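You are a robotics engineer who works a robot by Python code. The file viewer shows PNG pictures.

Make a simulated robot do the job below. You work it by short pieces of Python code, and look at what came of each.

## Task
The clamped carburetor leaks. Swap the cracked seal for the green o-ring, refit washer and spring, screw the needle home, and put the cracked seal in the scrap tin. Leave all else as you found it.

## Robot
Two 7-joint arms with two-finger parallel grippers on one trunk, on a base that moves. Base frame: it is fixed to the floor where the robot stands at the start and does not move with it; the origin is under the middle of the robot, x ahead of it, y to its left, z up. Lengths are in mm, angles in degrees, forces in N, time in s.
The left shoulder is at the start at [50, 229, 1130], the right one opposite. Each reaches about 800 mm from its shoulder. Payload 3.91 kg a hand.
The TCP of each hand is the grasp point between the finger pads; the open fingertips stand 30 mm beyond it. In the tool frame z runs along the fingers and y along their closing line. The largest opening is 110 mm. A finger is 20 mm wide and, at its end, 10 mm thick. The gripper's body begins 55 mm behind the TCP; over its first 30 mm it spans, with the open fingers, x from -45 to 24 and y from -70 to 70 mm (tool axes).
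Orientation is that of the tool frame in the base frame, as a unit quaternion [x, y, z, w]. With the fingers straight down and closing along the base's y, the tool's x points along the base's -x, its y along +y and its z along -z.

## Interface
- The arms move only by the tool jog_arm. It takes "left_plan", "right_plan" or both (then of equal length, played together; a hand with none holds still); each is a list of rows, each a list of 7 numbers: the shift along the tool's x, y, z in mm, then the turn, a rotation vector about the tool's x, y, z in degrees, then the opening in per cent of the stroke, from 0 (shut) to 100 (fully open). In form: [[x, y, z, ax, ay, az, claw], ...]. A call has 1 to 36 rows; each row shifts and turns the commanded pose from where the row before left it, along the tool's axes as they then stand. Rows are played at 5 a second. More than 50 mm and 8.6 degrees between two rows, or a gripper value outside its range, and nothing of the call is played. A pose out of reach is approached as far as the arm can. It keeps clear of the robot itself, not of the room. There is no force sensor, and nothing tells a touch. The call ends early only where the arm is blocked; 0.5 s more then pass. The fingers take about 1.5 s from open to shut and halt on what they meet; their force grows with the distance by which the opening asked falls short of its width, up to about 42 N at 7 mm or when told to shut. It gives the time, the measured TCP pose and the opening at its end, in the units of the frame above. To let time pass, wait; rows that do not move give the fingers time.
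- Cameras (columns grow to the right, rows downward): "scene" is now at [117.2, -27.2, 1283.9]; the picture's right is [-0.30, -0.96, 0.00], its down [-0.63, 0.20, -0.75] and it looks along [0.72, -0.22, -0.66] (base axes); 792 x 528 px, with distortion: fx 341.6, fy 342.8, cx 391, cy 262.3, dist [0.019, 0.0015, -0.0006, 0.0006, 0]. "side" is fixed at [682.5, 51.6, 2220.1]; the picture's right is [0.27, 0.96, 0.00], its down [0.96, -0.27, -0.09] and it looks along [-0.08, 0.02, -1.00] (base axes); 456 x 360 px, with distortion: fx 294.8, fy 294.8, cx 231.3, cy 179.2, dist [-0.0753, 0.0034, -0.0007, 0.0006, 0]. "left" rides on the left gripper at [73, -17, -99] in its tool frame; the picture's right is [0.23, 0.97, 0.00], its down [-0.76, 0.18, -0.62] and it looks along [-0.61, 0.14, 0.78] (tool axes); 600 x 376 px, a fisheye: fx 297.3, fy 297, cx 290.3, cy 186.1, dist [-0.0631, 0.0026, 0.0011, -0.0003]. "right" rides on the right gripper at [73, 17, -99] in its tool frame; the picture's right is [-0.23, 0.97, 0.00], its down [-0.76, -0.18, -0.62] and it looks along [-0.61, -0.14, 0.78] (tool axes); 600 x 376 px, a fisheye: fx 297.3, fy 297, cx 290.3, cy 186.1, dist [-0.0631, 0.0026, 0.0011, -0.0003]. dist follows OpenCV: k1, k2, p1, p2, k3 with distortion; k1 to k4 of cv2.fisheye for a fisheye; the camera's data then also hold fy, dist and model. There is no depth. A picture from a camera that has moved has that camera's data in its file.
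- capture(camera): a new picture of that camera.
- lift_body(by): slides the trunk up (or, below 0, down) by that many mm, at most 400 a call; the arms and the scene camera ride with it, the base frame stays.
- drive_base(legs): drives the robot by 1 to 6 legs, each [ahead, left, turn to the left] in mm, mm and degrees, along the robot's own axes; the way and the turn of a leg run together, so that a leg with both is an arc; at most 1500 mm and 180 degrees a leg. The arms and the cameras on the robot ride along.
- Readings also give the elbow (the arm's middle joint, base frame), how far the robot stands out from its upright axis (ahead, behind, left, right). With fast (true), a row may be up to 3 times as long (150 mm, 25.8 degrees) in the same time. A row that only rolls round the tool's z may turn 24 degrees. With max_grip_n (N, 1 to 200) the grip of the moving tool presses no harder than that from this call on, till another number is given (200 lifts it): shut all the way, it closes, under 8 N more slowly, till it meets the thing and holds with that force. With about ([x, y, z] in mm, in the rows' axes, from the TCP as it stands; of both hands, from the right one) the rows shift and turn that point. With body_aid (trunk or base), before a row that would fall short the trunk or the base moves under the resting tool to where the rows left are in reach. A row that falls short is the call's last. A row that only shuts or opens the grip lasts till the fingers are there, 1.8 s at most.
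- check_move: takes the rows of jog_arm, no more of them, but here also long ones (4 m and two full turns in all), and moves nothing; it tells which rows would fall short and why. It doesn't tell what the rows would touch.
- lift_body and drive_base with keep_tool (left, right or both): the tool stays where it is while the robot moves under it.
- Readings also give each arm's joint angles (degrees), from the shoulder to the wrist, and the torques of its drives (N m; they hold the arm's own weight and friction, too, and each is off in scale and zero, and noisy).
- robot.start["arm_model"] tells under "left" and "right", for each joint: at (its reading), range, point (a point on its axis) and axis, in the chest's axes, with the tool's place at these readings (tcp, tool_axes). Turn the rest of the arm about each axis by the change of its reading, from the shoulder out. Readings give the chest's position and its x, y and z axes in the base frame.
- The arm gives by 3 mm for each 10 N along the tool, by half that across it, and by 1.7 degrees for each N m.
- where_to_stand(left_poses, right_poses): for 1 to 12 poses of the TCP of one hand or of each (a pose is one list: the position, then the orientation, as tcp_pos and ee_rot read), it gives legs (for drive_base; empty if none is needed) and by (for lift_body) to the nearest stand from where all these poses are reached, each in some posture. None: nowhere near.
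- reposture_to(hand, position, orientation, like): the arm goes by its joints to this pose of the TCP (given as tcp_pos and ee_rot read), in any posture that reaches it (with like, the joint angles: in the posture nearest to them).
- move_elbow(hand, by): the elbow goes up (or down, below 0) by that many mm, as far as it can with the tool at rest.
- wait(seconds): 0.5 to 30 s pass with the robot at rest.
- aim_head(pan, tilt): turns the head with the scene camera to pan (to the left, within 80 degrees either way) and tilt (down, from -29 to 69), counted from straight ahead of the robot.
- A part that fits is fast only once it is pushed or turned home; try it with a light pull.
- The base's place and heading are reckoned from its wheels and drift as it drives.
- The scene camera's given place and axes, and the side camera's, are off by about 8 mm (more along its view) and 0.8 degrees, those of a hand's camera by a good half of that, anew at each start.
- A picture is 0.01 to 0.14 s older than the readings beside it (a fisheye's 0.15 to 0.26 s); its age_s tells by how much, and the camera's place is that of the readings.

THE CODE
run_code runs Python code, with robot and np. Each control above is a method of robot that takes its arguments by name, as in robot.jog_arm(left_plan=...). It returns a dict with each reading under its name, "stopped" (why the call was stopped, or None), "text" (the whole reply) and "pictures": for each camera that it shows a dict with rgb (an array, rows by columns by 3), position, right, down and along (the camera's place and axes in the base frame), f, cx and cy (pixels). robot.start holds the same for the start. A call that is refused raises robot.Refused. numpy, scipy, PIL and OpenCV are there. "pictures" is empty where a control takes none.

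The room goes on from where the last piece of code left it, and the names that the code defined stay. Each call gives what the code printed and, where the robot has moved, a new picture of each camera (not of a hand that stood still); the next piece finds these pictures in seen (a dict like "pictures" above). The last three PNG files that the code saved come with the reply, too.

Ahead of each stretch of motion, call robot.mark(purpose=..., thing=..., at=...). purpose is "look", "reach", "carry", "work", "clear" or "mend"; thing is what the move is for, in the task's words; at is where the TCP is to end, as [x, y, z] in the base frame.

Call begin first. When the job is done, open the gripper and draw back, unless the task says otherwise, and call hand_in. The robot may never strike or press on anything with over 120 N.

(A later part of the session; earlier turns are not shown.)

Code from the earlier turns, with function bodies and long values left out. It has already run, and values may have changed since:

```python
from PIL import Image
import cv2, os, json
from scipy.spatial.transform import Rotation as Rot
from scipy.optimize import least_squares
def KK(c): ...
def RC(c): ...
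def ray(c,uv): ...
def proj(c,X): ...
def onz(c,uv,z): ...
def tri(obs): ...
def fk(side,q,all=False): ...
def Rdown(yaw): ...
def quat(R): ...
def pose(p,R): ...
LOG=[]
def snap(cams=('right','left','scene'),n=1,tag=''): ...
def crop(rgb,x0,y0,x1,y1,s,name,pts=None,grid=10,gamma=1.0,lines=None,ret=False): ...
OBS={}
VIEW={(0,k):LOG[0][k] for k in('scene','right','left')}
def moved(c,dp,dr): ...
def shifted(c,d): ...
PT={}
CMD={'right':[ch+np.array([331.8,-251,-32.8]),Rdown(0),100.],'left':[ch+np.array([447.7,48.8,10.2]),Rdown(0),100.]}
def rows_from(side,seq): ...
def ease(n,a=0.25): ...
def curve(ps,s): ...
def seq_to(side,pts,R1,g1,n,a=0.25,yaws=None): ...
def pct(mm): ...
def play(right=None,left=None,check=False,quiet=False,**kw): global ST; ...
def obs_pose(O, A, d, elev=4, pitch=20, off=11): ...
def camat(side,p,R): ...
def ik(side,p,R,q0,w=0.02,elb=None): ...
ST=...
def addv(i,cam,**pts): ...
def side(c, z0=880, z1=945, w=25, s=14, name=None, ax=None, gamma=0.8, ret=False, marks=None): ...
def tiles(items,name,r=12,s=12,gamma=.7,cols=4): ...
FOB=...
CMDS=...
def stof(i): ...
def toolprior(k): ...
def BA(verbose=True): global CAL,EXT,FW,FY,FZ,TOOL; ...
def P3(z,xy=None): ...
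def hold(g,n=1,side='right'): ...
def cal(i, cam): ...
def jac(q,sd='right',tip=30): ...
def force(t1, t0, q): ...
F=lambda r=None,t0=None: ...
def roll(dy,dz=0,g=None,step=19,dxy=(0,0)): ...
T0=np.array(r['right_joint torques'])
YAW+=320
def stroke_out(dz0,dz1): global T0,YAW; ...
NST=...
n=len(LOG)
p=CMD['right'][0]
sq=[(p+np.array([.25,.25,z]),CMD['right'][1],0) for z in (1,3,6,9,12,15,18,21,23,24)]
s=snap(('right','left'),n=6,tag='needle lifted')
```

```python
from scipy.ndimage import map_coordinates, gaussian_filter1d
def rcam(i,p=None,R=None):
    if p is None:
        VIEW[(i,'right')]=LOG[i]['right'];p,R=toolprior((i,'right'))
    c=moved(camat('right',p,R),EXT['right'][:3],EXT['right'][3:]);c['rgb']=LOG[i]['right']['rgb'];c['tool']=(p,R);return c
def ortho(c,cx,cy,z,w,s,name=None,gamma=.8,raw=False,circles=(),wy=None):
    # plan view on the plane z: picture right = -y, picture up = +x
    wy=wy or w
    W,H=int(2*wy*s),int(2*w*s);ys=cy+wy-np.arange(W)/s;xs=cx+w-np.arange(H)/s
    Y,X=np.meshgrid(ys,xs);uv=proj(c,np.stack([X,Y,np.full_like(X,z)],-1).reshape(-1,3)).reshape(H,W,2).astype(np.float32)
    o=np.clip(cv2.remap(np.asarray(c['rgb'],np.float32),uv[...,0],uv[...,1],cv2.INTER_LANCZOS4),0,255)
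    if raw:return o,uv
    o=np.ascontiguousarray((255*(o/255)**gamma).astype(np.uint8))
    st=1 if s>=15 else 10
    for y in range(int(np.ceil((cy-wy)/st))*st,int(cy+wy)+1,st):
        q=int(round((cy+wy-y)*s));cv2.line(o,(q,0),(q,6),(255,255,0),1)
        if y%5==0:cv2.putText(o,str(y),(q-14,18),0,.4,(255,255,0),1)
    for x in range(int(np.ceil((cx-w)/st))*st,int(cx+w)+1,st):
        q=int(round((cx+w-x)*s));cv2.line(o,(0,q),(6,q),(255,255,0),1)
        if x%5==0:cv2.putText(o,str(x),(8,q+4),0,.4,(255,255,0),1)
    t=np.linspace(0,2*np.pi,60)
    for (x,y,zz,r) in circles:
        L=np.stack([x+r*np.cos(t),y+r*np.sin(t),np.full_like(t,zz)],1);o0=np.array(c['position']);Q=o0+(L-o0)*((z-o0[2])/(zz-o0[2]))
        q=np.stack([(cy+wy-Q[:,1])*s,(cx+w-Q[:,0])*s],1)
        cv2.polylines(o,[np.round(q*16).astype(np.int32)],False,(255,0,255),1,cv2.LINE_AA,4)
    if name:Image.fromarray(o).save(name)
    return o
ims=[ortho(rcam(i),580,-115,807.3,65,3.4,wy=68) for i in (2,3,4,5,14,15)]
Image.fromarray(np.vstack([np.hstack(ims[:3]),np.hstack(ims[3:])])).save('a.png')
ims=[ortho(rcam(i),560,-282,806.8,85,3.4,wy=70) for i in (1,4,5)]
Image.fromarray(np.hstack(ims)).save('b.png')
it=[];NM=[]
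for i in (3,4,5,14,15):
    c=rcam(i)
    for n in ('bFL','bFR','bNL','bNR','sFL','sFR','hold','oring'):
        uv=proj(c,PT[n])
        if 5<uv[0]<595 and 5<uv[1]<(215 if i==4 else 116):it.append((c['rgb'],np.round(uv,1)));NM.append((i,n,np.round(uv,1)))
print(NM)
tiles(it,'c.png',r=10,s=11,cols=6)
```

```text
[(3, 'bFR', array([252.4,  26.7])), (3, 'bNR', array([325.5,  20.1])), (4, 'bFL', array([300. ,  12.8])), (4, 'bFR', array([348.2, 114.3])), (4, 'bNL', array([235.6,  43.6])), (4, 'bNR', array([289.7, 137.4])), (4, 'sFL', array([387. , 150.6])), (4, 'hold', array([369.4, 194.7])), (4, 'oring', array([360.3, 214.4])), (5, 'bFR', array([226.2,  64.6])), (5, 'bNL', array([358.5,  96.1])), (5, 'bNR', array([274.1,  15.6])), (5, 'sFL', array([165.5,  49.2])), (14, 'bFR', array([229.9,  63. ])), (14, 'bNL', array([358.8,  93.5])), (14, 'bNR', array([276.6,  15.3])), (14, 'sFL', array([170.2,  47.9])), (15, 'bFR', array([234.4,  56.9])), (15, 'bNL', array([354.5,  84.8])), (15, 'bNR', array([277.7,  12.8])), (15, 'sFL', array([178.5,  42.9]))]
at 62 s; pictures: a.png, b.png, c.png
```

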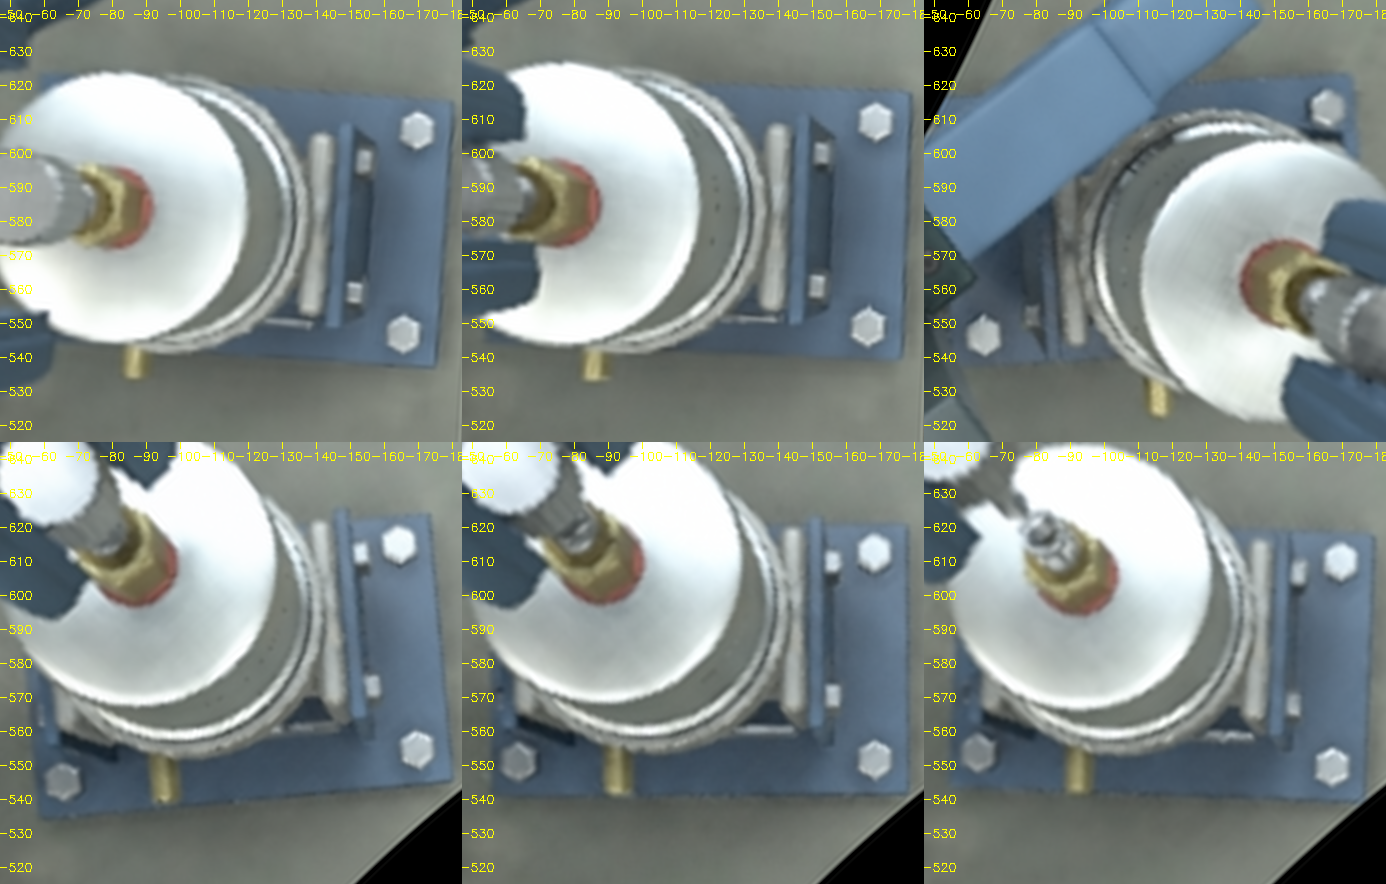

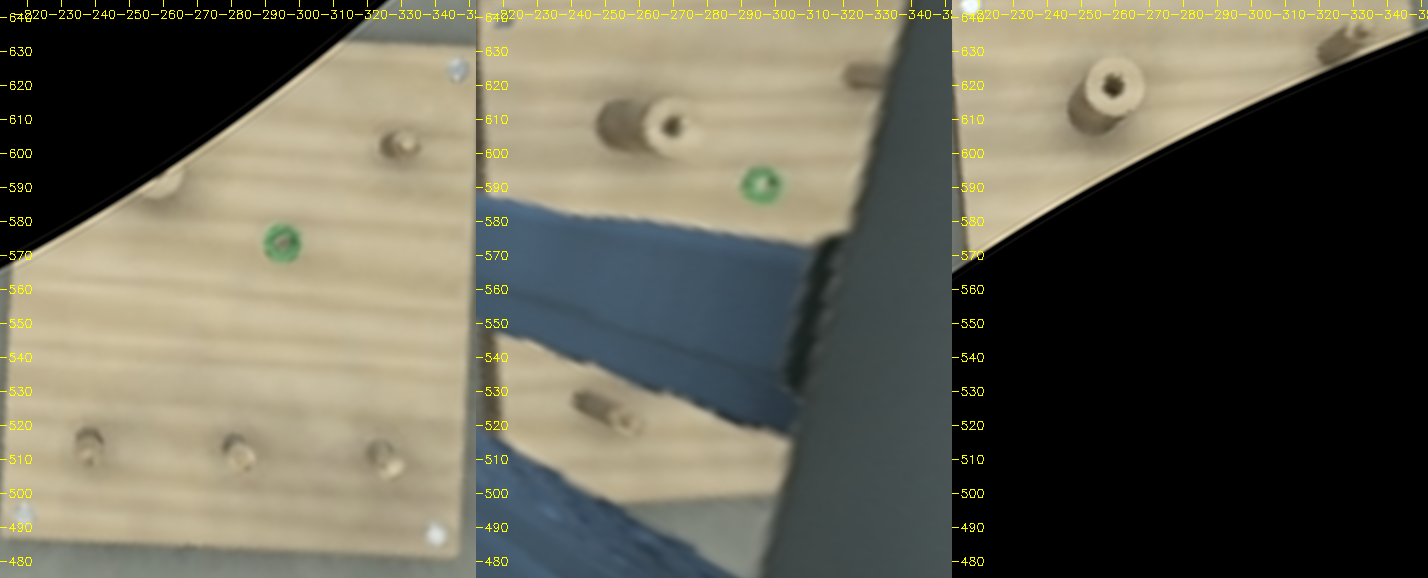

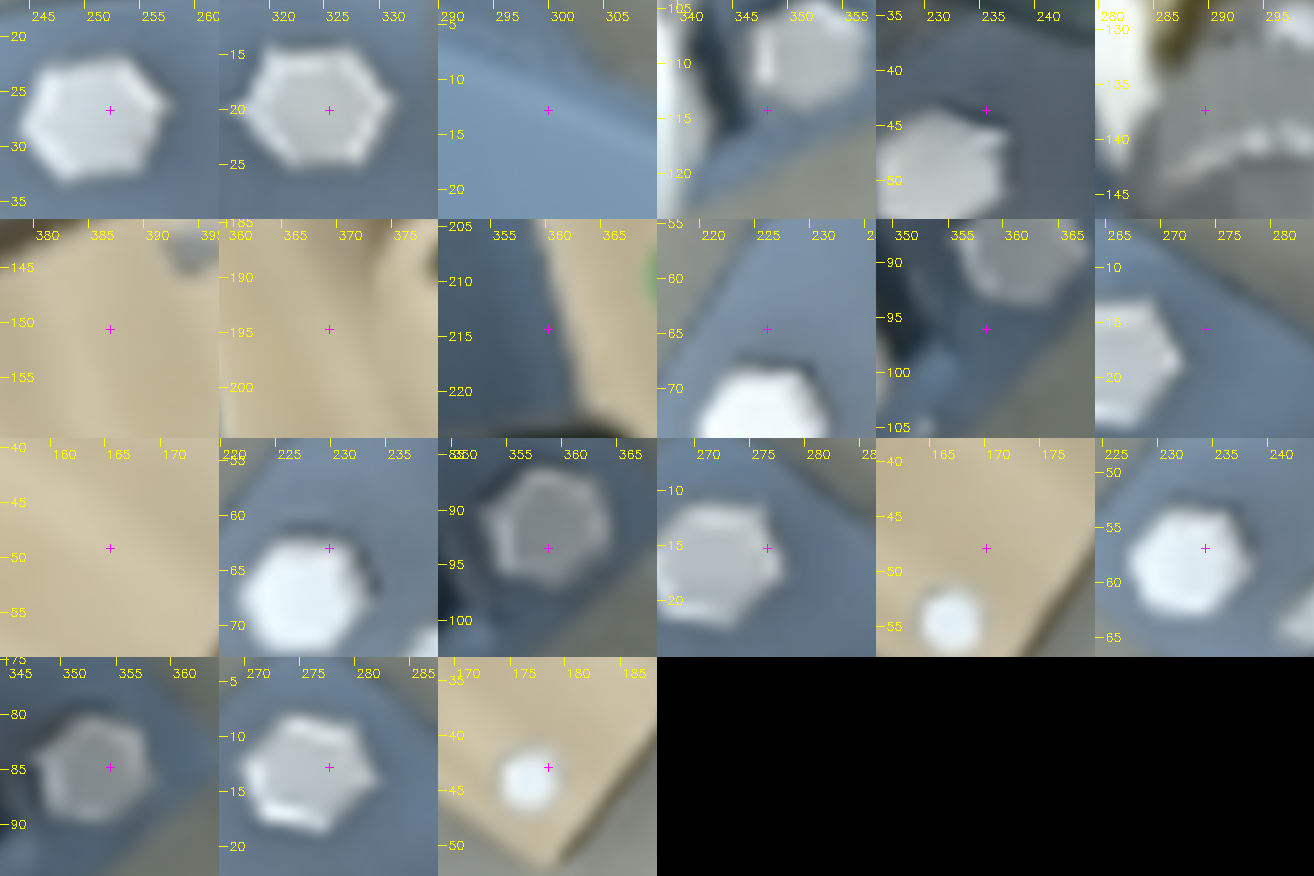

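```python
ST=robot.wait(seconds=0.5);print(ST['right_tcp_pos'],ST['right_ee_rot'],ST['right_joint angles'],ST['chest position'])
s=snap(('right','left'),n=8,tag='needle lifted, settled')
print(s['right']['age_s'],s['right']['position'],LOG[15]['right']['position'])
_=side(cal(16,'left'),895,955,18,18,'a.png')
c=rcam(16);it=[];NM=[]
for n in ('bFR','bNL','bNR','sFL'):
    uv=proj(c,PT[n]);it.append((c['rgb'],np.round(uv,1)));NM.append((n,np.round(uv,1)))
it+=[(c['rgb'],(297,152)),(c['rgb'],(296,122)),(c['rgb'],(309,125.3)),(c['rgb'],(278,132.7))]
print(NM);tiles(it,'c.png',r=16,s=10,cols=4)
```

```text
[582.5, -116.2, 980.1] [-0.46, 0.888, 0.002, 0.0] [92.9, 6.4, -87.1, 82.2, -87.4, 93.4, -158.9] [131.7, -157.1, 1132.8]
snap 16 needle lifted, settled
0.25 [ 525.9 -165.5 1079.2] [ 526.  -165.6 1079.5]
left shift px [ 0.23 -0.42] cc 0.976
[('bFR', array([234.3,  56.9])), ('bNL', array([354.5,  84.8])), ('bNR', array([277.6,  12.7])), ('sFL', array([178.4,  42.9]))]
at 62 s; pictures: scene, side, a.png, c.png
```

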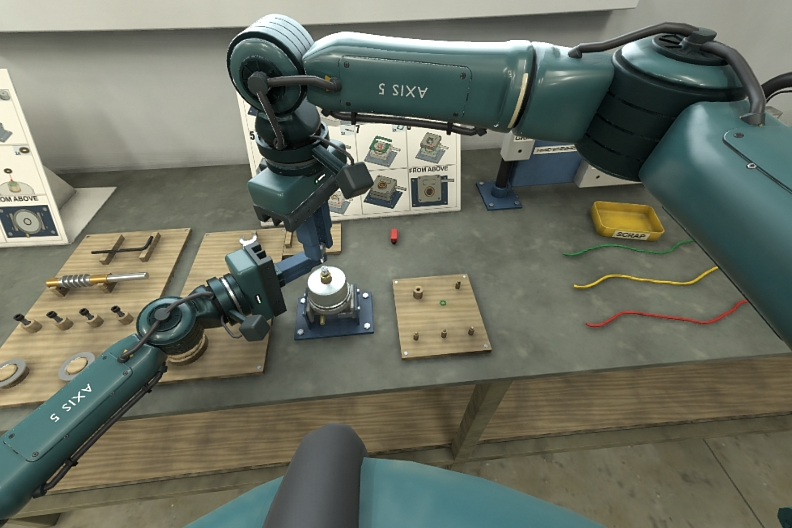

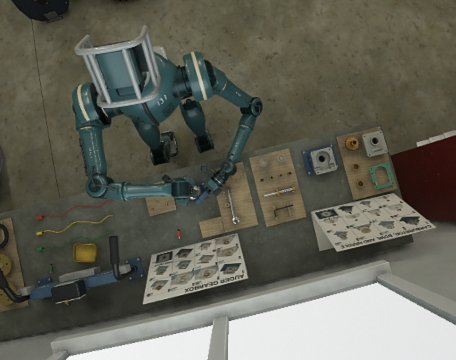

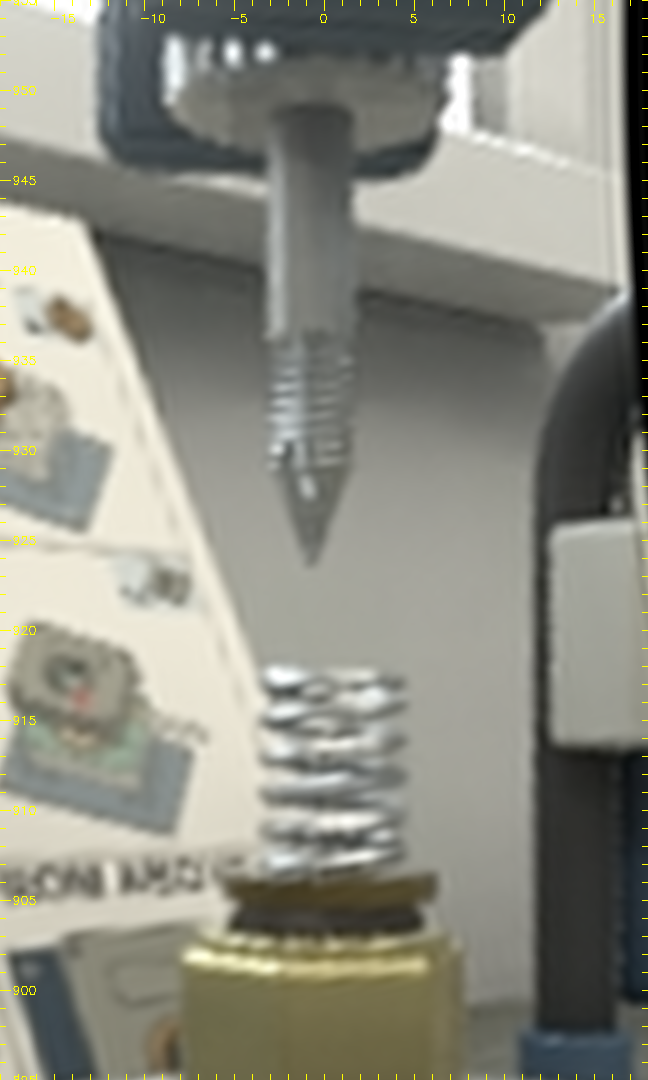

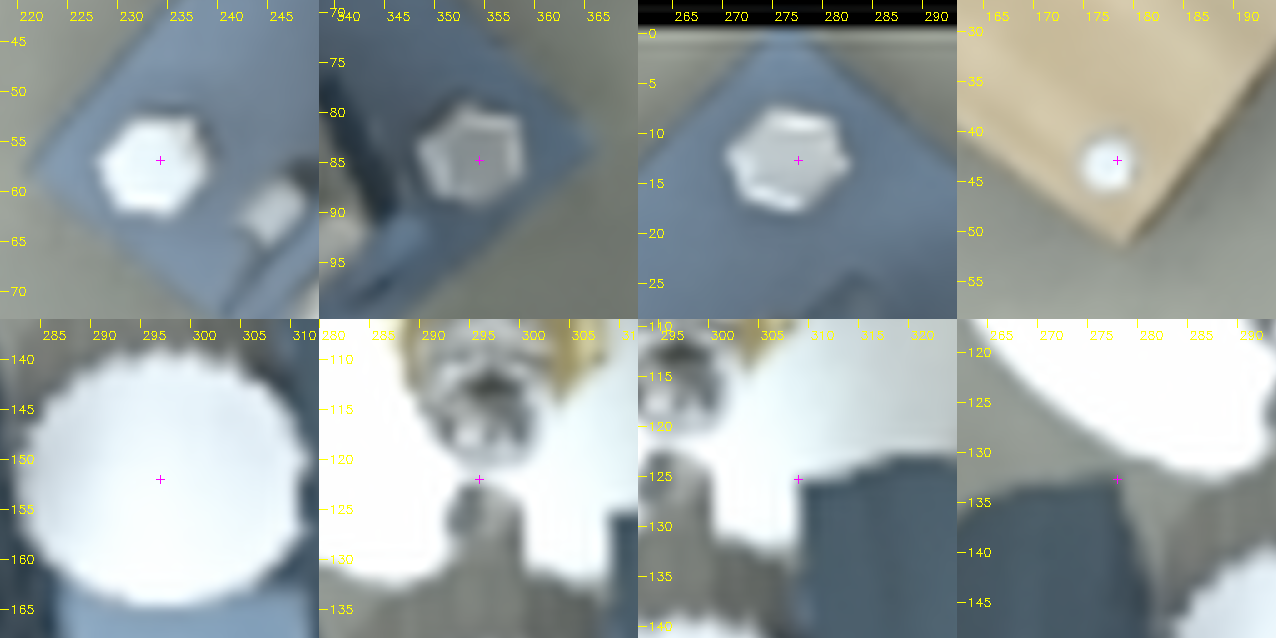

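```python
def settle(tag,n=6,cams=('right','left'),t=0.5):
    global ST
    ST=robot.wait(seconds=t);s=snap(cams,n=n,tag=tag);s['cmd']=[CMD['right'][0].copy(),CMD['right'][1].copy(),CMD['right'][2]]
    print('  tau',ST['right_joint torques'],'gap',ST['right_finger_gap'],'read-cmd',np.array(ST['right_tcp_pos'])-CMD['right'][0]);return len(LOG)-1
LOG[16]['cmd']=[CMD['right'][0].copy(),CMD['right'][1].copy(),0]
p=CMD['right'][0]
sq=seq_to('right',[p+[0,-25,12],[594,-256,985],[594.8,-256,889]],None,0,16,yaws=-102)
for a in sq[::2]:print(a[0])
robot.mark(purpose="carry",thing="needle (to its holder on the board)",at=[594.5,-256,865])
r=play(sq,max_grip_n=30);YAW-=102
i=settle('over holder',cams=('right',))
crop(LOG[i]['right']['rgb'],240,70,360,180,9,'b.png',gamma=.8)
_=ortho(rcam(i),560,-282,806.8,85,6,'a.png',wy=80)
```

```text
[ 581.01 -118.32  980.25]
[ 582.12 -136.64  983.25]
[ 584.73 -166.42  981.72]
[ 587.63 -195.34  974.26]
[ 590.48 -221.66  960.2 ]
[ 592.88 -242.28  938.66]
[ 594.36 -253.7   911.16]
[ 594.76 -255.94  892.68]
right cmd [ 594.8 -256.   889. ] read-cmd [ 1.3 -1.3  2.7] rot [ 0.16 -0.2  -0.03] gap 14.4 q [86.1, 29.6, -93.7, 96.0, -94.0, 84.6, -66.6] tau [14.16, 0.02, 5.51, 1.67, -0.01, 0.08, -0.02]
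t 65.7 stopped None chest [130.1, -157.0, 1130.8]
snap 17 over holder
  tau [14.94, 0.04, 5.73, 1.19, 0.03, 0.1, 0.0] gap 14.4 read-cmd [ 1.1 -1.1  2.8]
at 66 s; pictures: scene, right, side, b.png, a.png
```

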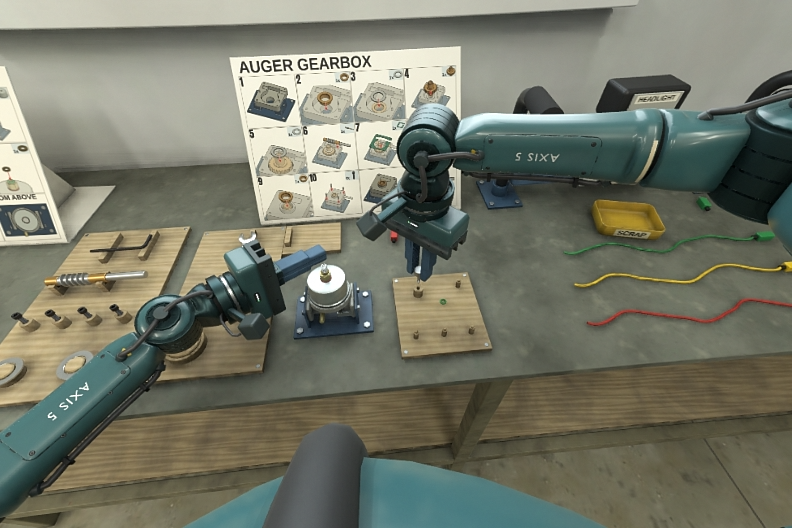

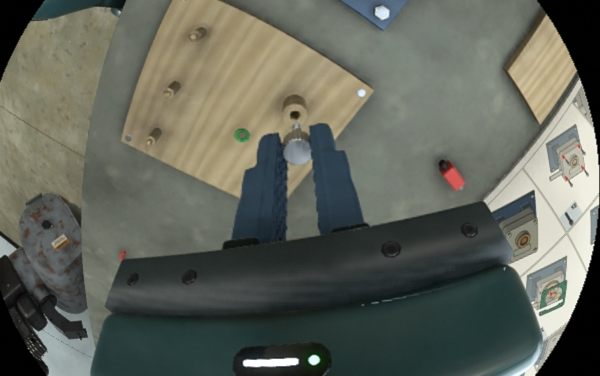

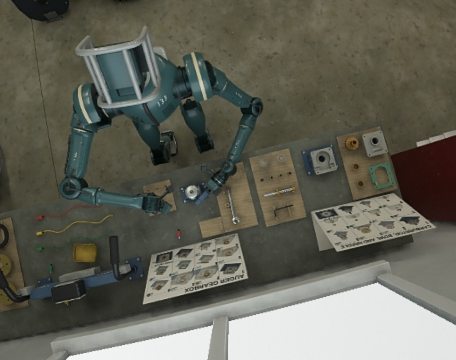

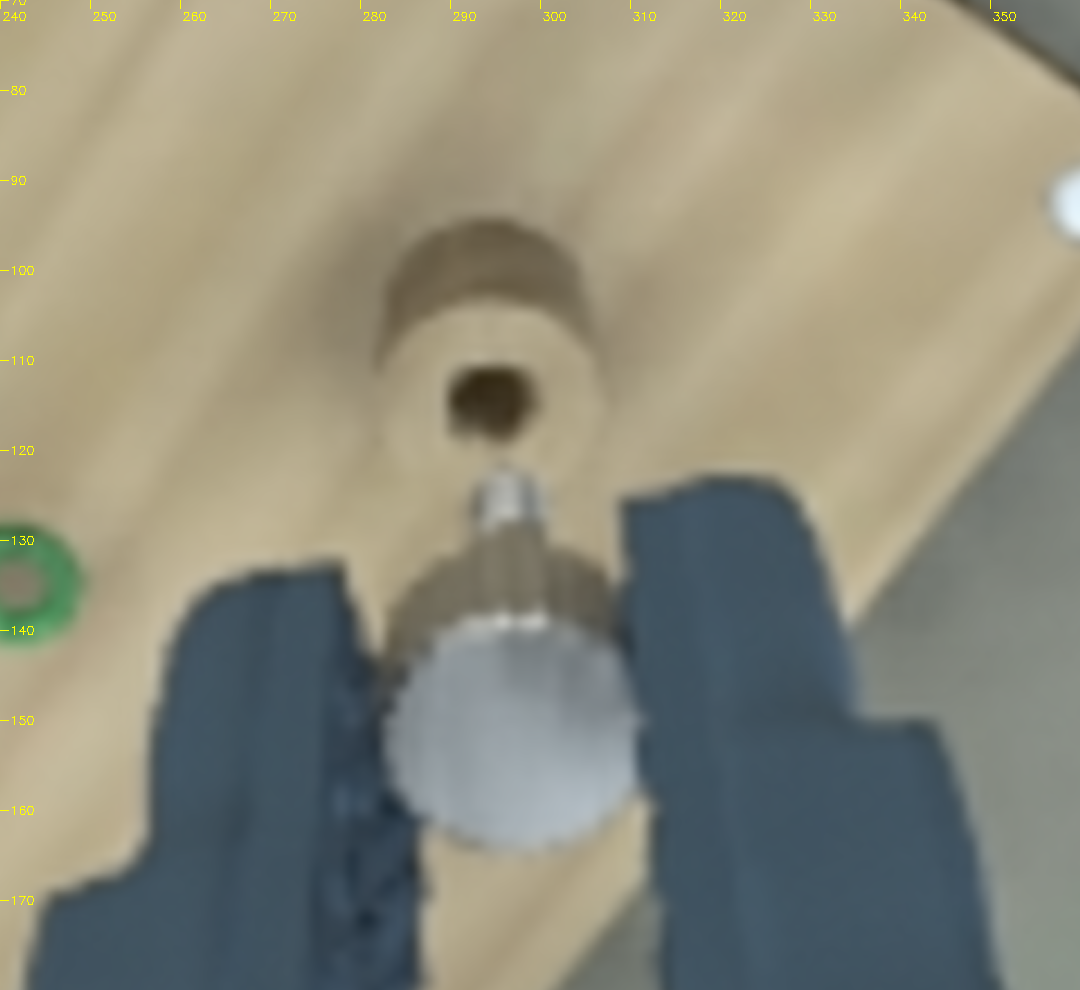

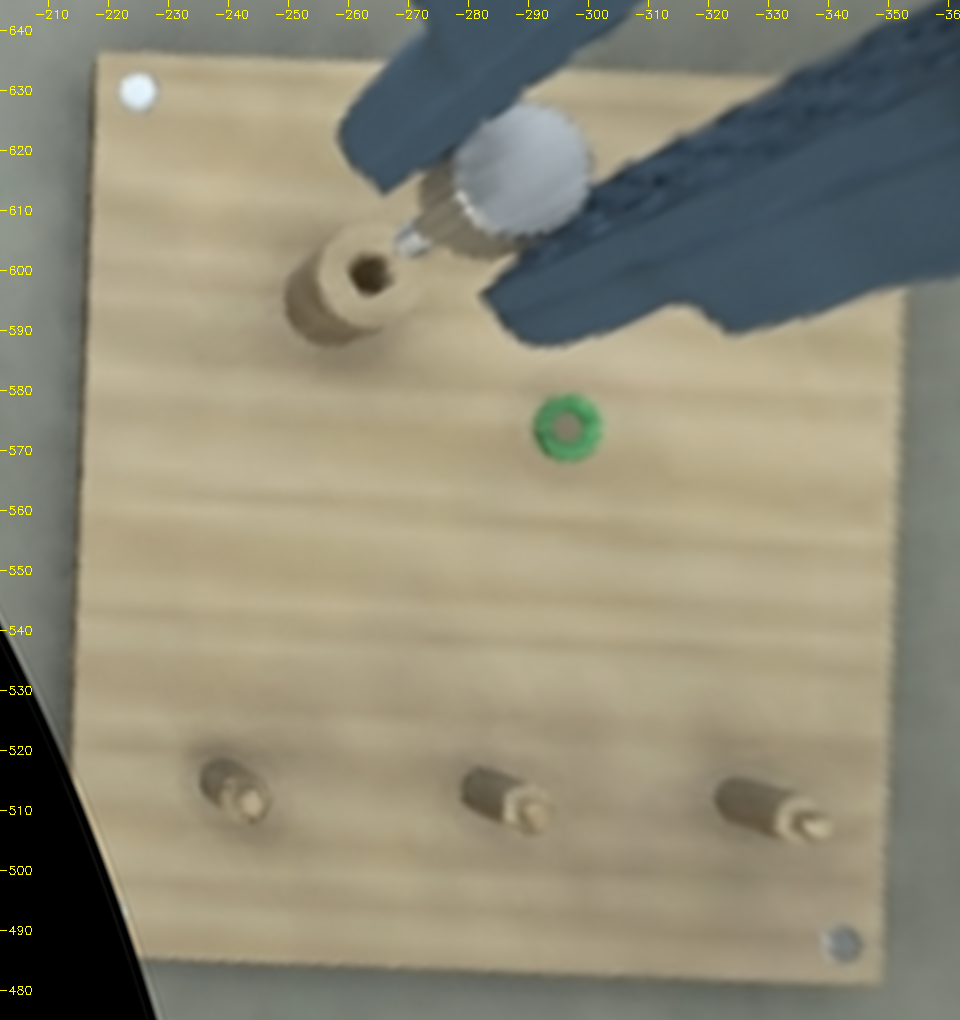

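```python
c=rcam(17);it=[];NM=[]
for n in ('bFR','sFL','sNR','hold','oring'):
    uv=proj(c,PT[n]);it.append((c['rgb'],np.round(uv,1)));NM.append((n,np.round(uv,1)))
it+=[(c['rgb'],(197,34)),(c['rgb'],(172,89)),(c['rgb'],(153,136))]
print(NM);tiles(it,'c.png',r=15,s=11,cols=4,gamma=1)
R1=LOG[1]['right']['rgb'];R0=LOG[0]['scene']['rgb'];R4=LOG[4]['right']['rgb']
tiles([(R1,(252,50)),(R1,(286,70)),(R1,(318,90)),(R1,(368,29)),(R0,(416,335)),(R0,(444,332)),(R0,(471,329)),(R0,(458,283))],'b.png',r=10,s=16,gamma=1)
```

```text
[('bFR', array([380.8,  11.9])), ('sFL', array([360.6,  91.9])), ('sNR', array([129. , 135.7])), ('hold', array([294. , 113.3])), ('oring', array([242. , 133.6]))]
at 66 s; pictures: c.png, b.png
```

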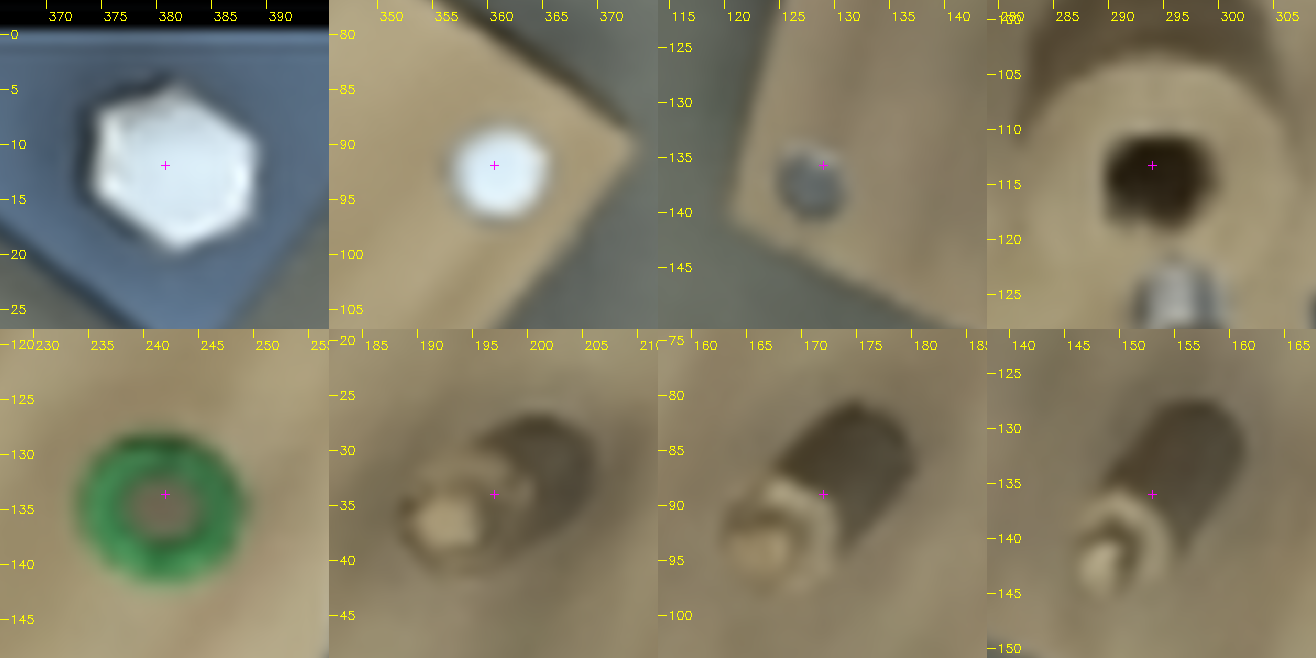

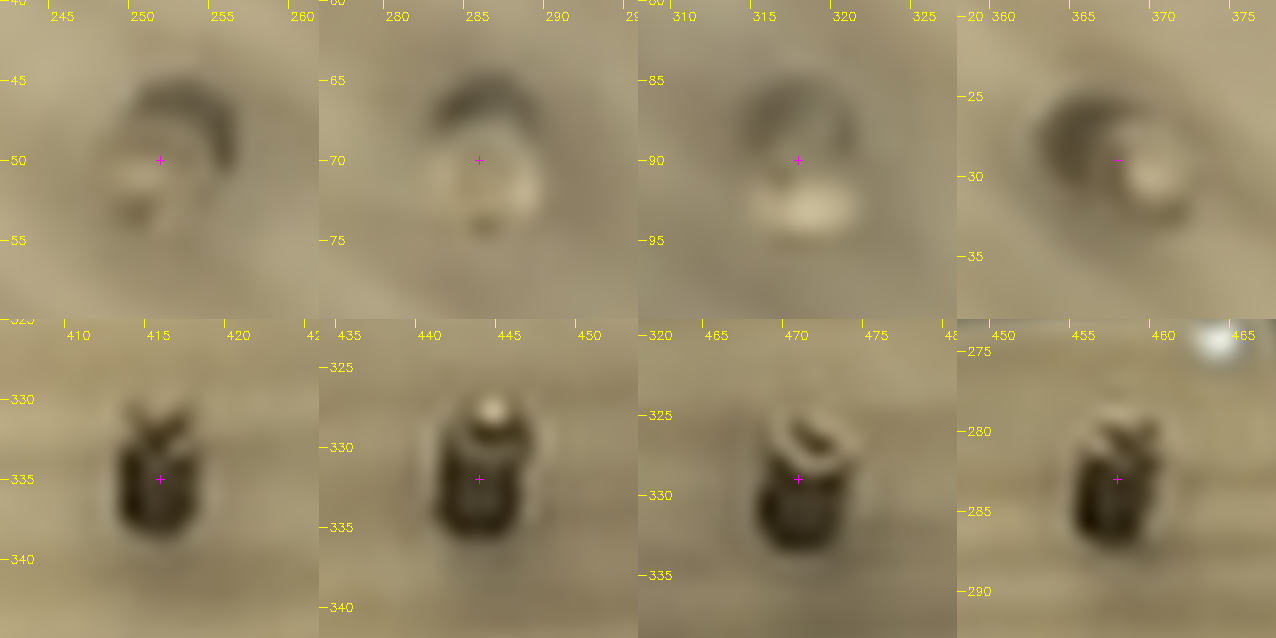

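```python
addv(16,'right',bFR=(233.5,57.4),bNL=(353.8,84.2),bNR=(276.6,12.6),sFL=(177.5,43.2))
addv(17,'right',bFR=(381.6,12.2),sFL=(361.2,92.4),sNR=(127.9,137.6),hold=(294.4,114.6),oring=(241.6,135.0),
     p1=(194.0,35.3),p2=(167.7,92.6),p3=(150.0,140.8))
OBS[(0,'scene')].update(p1=(416,331.6),p2=(444.6,329.0),p3=(471.7,326.8))
OBS[(1,'right')].update(p1=(251.2,51.1),p2=(286.2,71.3),p3=(318.4,91.6))
FOB+=[(17,'right',1,1,(309.0,125.4)),(17,'right',1,-1,(278.2,132.3))]
FOB=[f for f in FOB if f[1]=='right']
OBS[(2,'right')].pop('bFR');OBS[(2,'right')].pop('bNR')
BA()
for i in (16,17):
    p,R=TOOL[(i,'right')];print(i,p,p-LOG[i]['cmd'][0],R[:,2])
p,R=TOOL[(17,'right')];c=CAL[(17,'right')]
print('axis px',proj(c,[p+R@[0,0,z] for z in (21,30,56.3,58.2)]))
print('hole in tool',R.T@(PT['hold']-p))
_=side(cal(16,'left'),895,955,18,18,'a.png',ax=PT['ntop'][:2])
```

```text
ext [[ 0.76 -0.33  4.65  0.54 -0.79  0.37]
 [-3.11  0.21 -5.78  0.23 -0.31  0.37]
 [ 0.46  0.44 -6.98  0.15 -0.23  0.01]] base [ 0.16 -0.55  0.07] finger 9.634206329480214 30.495034748956066 0.7786425898249743
[ 0.21  0.12  0.16 -0.08  0.15  0.21 -0.09 -0.14 -0.21  0.15 -0.09 -0.27]
bFL [612.54 -64.58 806.09]
bFR [ 608.7  -169.14  806.04]
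bNL [552.58 -62.09 806.02]
bNR [ 548.25 -166.47  806.  ]
hold [ 595.03 -256.83  822.47]
ntop [ 580.49 -115.56  927.56]
oring [ 573.69 -295.56  806.54]
p1 [ 513.46 -240.59  809.71]
p2 [ 511.99 -285.69  810.11]
p3 [ 510.97 -329.48  810.34]
sFL [ 629.76 -225.03  805.48]
sFR [ 624.92 -347.44  805.49]
sNL [ 493.48 -220.05  805.44]
sNR [ 488.31 -341.16  805.45]
(0, 'scene') [ 0.2  -0.12  0.58  0.03  0.03 -0.  ] rms 1.70 p1 3.74 
(0, 'right') [-0.83 -0.86  0.32 -0.06  0.05 -0.02] rms 0.30 sFR 0.55 
(0, 'left') [ 0.53 -0.67  0.21 -0.02 -0.01 -0.03] rms 0.20 ntop 0.36 
(-1, 'right') [-0.47 -0.04  0.29 -0.02  0.02  0.02] rms 0.31 bNR 0.57 
(-1, 'left') [-0.17  0.09 -0.02  0.01  0.03 -0.01] rms 0.21 sFR 0.45 
(-1, 'scene') [ 0.01  0.01  0.84 -0.02 -0.04  0.01] rms 0.26 bNL 0.42 
(1, 'right') [ 0.09 -0.77  0.01 -0.03  0.01  0.13] rms 1.39 p3 2.69 ('true-cmd', array([ 0.62,  0.08, -0.01]))
(1, 'left') [-1.39 -0.16  0.63  0.04 -0.02 -0.  ] rms 0.28 ntop 0.41 ('true-cmd', array([-0.06, -2.15, -0.65]))
(2, 'right') [ 0.75  0.5   0.12  0.01 -0.    0.  ] rms 0.09 ntop 0.09 ('true-cmd', array([-0.68, -0.23,  0.39]))
(2, 'left') [-0.09  1.44 -0.45 -0.06  0.04  0.03] rms 0.25 bNR 0.32 ('true-cmd', array([-1.62, -0.31, -1.44]))
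(16, 'right') [ 0.04 -0.32  0.74 -0.    0.    0.  ] rms 0.21 bNL 0.32 
(17, 'right') [ 0.13  0.01 -0.98 -0.   -0.07 -0.1 ] rms 0.71 p3 1.47 
16 [ 582.12 -116.05  980.92] [ 1.17 -1.15  2.02] [-0.  0. -1.]
17 [ 596.12 -256.41  890.34] [ 1.32 -0.41  1.34] [ 0.  0. -1.]
axis px [[298.03 154.22]
 [297.65 145.07]
 [296.71 123.  ]
 [296.65 121.63]]
hole in tool [ 0.49 -1.36 67.86]
left shift px [ 0.23 -0.42] cc 0.976
at 66 s; pictures: a.png
```

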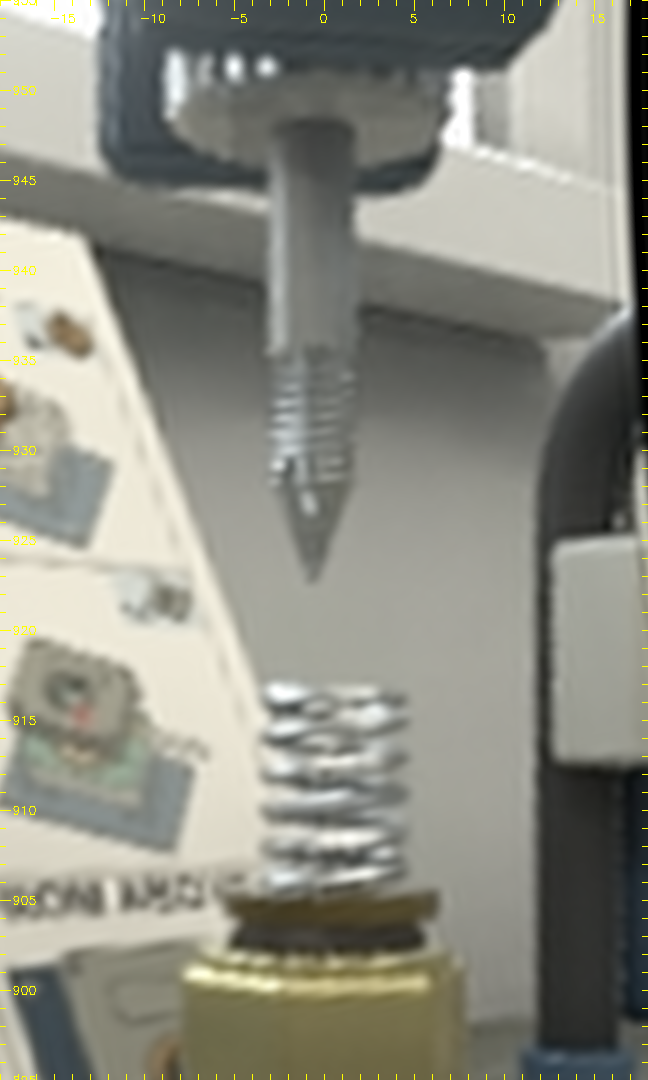

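```python
for n in ('p1','p2','p3'):
    X,e=tri([(CAL[k],OBS[k][n]) for k in OBS if n in OBS[k]]);print(n,X,e);PT[n]=X
AXOB=[(58.2,(296.0,120.4))]
def BA(verbose=True,nfev=60):
    global CAL,EXT,TOOL,FW,FZ,FY
    keys=list(OBS);names=sorted({n for k in keys for n in OBS[k]})
    names=[n for n in names if sum(n in OBS[k] for k in keys)>=2]
    X0=np.array([PT[n] if n in PT else tri([(CAL.get(k,VIEW[k]),OBS[k][n]) for k in keys if n in OBS[k]])[0] for n in names])
    cams=['scene','right','left'];nv=len(keys)
    pri={k:toolprior(k) for k in keys if k[1]!='scene'}
    def unpack(x):
        E=x[:18].reshape(3,6);B=x[18:21];F=x[21:24];V=x[24:24+6*nv].reshape(nv,6);X=X0+x[24+6*nv:].reshape(-1,3)
        cs={};T={}
        for i,k in enumerate(keys):
            e=E[cams.index(k[1])]
            if k[1]=='scene':c=VIEW[k];e=e+V[i]
            else:
                p,R=pri[k];T[k]=(p+V[i,:3],Rot.from_rotvec(np.radians(V[i,3:])).as_matrix()@R);c=camat(k[1],*T[k])
            if k[0]<0:c=shifted(c,B)
            cs[k]=moved(c,e[:3],e[3:]);cs[k]['rgb']=VIEW[k]['rgb']
        return E,B,F,V,X,cs,T
    def fres(F,cs,T):
        out=[]
        for i,cam,sx,sy,uv in FOB:
            p,R=T[(i,'right')];g=stof(i)['right_finger_gap']
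            out.append(proj(cs[(i,cam)],p+R@[sx*(10+F[0]),sy*(g/2+F[2]),30+F[1]])-uv)
        p,R=T[(17,'right')]
        for z,uv in AXOB:out.append(2*(proj(cs[(17,'right')],p+R@[0,0,z])-uv))
        return np.array(out)
    def res(x):
        E,B,F,V,X,cs,T=unpack(x);r=[(E/np.array([[8,8,12,.8,.8,.8],[3,3,5,.4,.4,.4],[3,3,5,.4,.4,.4]])).ravel(),B/[5,5,.3],F/[1,.4,1.5],(V/[.6,.6,.6,.1,.1,.1]).ravel()]
        for k in keys:
            ns=[n for n in OBS[k] if n in names]
            if ns:r.append(((proj(cs[k],X[[names.index(n) for n in ns]]).reshape(-1,2)-np.array([OBS[k][n] for n in ns]))/0.3).ravel())
            if k in CMDS:r.append((T[k][0]-CMDS[k][0])/1.0)
        r.append(fres(F,cs,T).ravel()/0.4)
        for g in (['sFL','sFR','sNL','sNR'],['bFL','bFR','bNL','bNR']):
            z=X[[names.index(n) for n in g],2];r.append((z-z.mean())/0.1)
        r.append((X[[names.index(n) for n in ['bFL','bFR','bNL','bNR']],:2].mean(0)-X[names.index('ntop'),:2])/0.15)
        return np.concatenate(r)
    sol=least_squares(res,np.zeros(24+6*nv+X0.size),method='lm',max_nfev=nfev*150)
    sol=least_squares(res,sol.x,loss='soft_l1',f_scale=2,max_nfev=12,x_scale='jac')
    E,B,F,V,X,cs,T=unpack(sol.x);CAL=cs;EXT=dict(zip(cams,E));TOOL=T;FW,FZ,FY=10+F[0],30+F[1],F[2]
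    for n,x in zip(names,X):PT[n]=x
    if verbose:
        print('cost',sol.cost,'ext',E,'base',B,'finger',FW,FZ,FY);print(fres(F,cs,T).ravel())
        for n in names:print(n,PT[n])
        for i,k in enumerate(keys):
            e={n:np.linalg.norm(proj(cs[k],PT[n])-OBS[k][n]) for n in OBS[k] if n in names}
            print(k,V[i],'rms %.2f'%np.sqrt(np.mean(np.square(list(e.values())))),max(e,key=e.get),'%.2f'%max(e.values()),('true-cmd',T[k][0]-CMDS[k][0]) if k in CMDS else '')
BA()
for i in (16,17):
    p,R=TOOL[(i,'right')];print(i,p,p-LOG[i]['cmd'][0],R[:,2])
p,R=TOOL[(17,'right')];c=CAL[(17,'right')]
print('axis px',proj(c,[p+R@[0,0,z] for z in (21,30,56.3,58.2)]))
print('hole in tool',R.T@(PT['hold']-p))
```

```text
p1 [ 515.06 -239.22  817.66] [0.26, 0.31, 0.49]
p2 [ 513.35 -282.85  817.44] [0.46, 0.07, 0.4]
p3 [ 511.6  -324.99  817.29] [0.12, 0.23, 0.17]
cost 37.00653545842611 ext [[-2.18 -4.98 10.83  0.19 -0.54  0.2 ]
 [-2.89  1.36 -6.53  0.3  -0.3   0.31]
 [-0.7  -0.67 -7.36 -0.   -0.2   0.  ]] base [ 0.19 -0.91  0.12] finger 9.037582812491626 29.886043758273225 0.8949706322705983
[ 0.16  0.14 -0.04 -0.1  -0.18  0.35 -0.01 -0.28 -0.18  0.14 -0.37 -0.24  0.6   0.09]
bFL [612.18 -65.09 808.09]
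bFR [ 608.3  -169.02  808.08]
bNL [552.5  -62.72 808.06]
bNR [ 548.31 -166.42  808.08]
hold [ 594.77 -256.36  824.65]
ntop [ 580.29 -115.78  928.99]
oring [ 573.48 -294.59  809.16]
p1 [ 515.4  -238.17  821.88]
p2 [ 513.77 -281.17  821.84]
p3 [ 512.25 -322.74  822.08]
sFL [ 629.22 -224.63  807.85]
sFR [ 624.63 -345.93  807.86]
sNL [ 493.82 -219.39  807.83]
sNR [ 488.78 -340.1   807.87]
(0, 'scene') [-0.07  0.02  0.01  0.    0.01 -0.04] rms 0.18 p3 0.36 
(0, 'right') [-0.22 -0.06 -0.1  -0.03  0.01 -0.03] rms 0.15 bNR 0.22 
(0, 'left') [ 0.57 -0.13  0.13  0.02 -0.01 -0.02] rms 0.20 ntop 0.40 
(-1, 'right') [ 0.    0.04  0.18 -0.01 -0.02  0.02] rms 0.19 bNR 0.41 
(-1, 'left') [-0.02  0.02 -0.06 -0.    0.01 -0.  ] rms 0.17 sFR 0.34 
(-1, 'scene') [ 0.06 -0.05  0.01 -0.   -0.02  0.05] rms 0.18 sNR 0.29 
(1, 'right') [-0.13  0.21  0.05  0.08  0.01  0.12] rms 0.23 sNR 0.32 ('true-cmd', array([0.41, 1.07, 0.02]))
(1, 'left') [-0.9  -0.53  0.81  0.04 -0.05 -0.  ] rms 0.26 ntop 0.37 ('true-cmd', array([ 0.43, -2.52, -0.47]))
(2, 'right') [ 0.73  0.25 -0.03  0.   -0.01  0.  ] rms 0.05 ntop 0.05 ('true-cmd', array([-0.71, -0.48,  0.25]))
(2, 'left') [ 0.47  1.33 -0.21 -0.07  0.05  0.01] rms 0.20 bNL 0.27 ('true-cmd', array([-1.07, -0.42, -1.2 ]))
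(16, 'right') [ 0.06 -0.34  0.27 -0.02 -0.   -0.01] rms 0.13 bNL 0.19 
(17, 'right') [-0.3   0.13 -0.5   0.03 -0.02 -0.04] rms 0.12 p3 0.27 
16 [ 582.14 -116.07  980.46] [ 1.19 -1.17  1.56] [-0.  0. -1.]
17 [ 595.69 -256.29  890.83] [ 0.89 -0.29  1.83] [ 0.  0. -1.]
axis px [[297.55 152.48]
 [297.21 143.48]
 [296.35 121.79]
 [296.3  120.44]]
hole in tool [ 0.57 -0.99 66.18]
at 66 s; pictures: none, as the robot has not moved
```

```python
def tmove(dx,dy,dz,n=None,g=None,first=0.35):
    # shift in tool axes; the sideways part is done in the first share of the way
    p,R,g0=CMD['right'];g=g0 if g is None else g
    n=n or max(2,int(np.ceil(abs(dz)/3.0)))
    out=[]
    for x in ease(n,0.3):
        k=min(1,x/first);out.append((p+R@[dx*k,dy*k,dz*x],R,g0+(g-g0)*x))
    return out
T0=np.array(ST['right_joint torques'])
r=play(tmove(0.57,-0.99,24,n=9,first=.2),max_grip_n=30);print(F())
i=settle('in holder',cams=('right',));print(F())
crop(LOG[i]['right']['rgb'],240,80,360,180,9,'b.png',gamma=.8)
```

```text
right cmd [ 593.69 -256.26  865.  ] read-cmd [ 0.61 -0.34  2.6 ] rot [-0.03 -0.36  0.23] gap 14.3 q [83.8, 29.4, -95.0, 95.7, -96.5, 82.3, -66.3] tau [12.94, 0.13, 4.76, 2.52, 0.61, 0.09, 0.05]
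t 68.3 stopped None chest [130.2, -157.0, 1130.8]
[-2.45  1.04 -2.67 -0.05]
snap 18 in holder
  tau [12.99, 0.51, 4.9, 2.25, 0.51, 0.38, 0.01] gap 14.3 read-cmd [0.21 0.06 2.4 ]
[-2.57 -0.31 -1.62 -0.01]
at 69 s; pictures: scene, right, side, b.png
```

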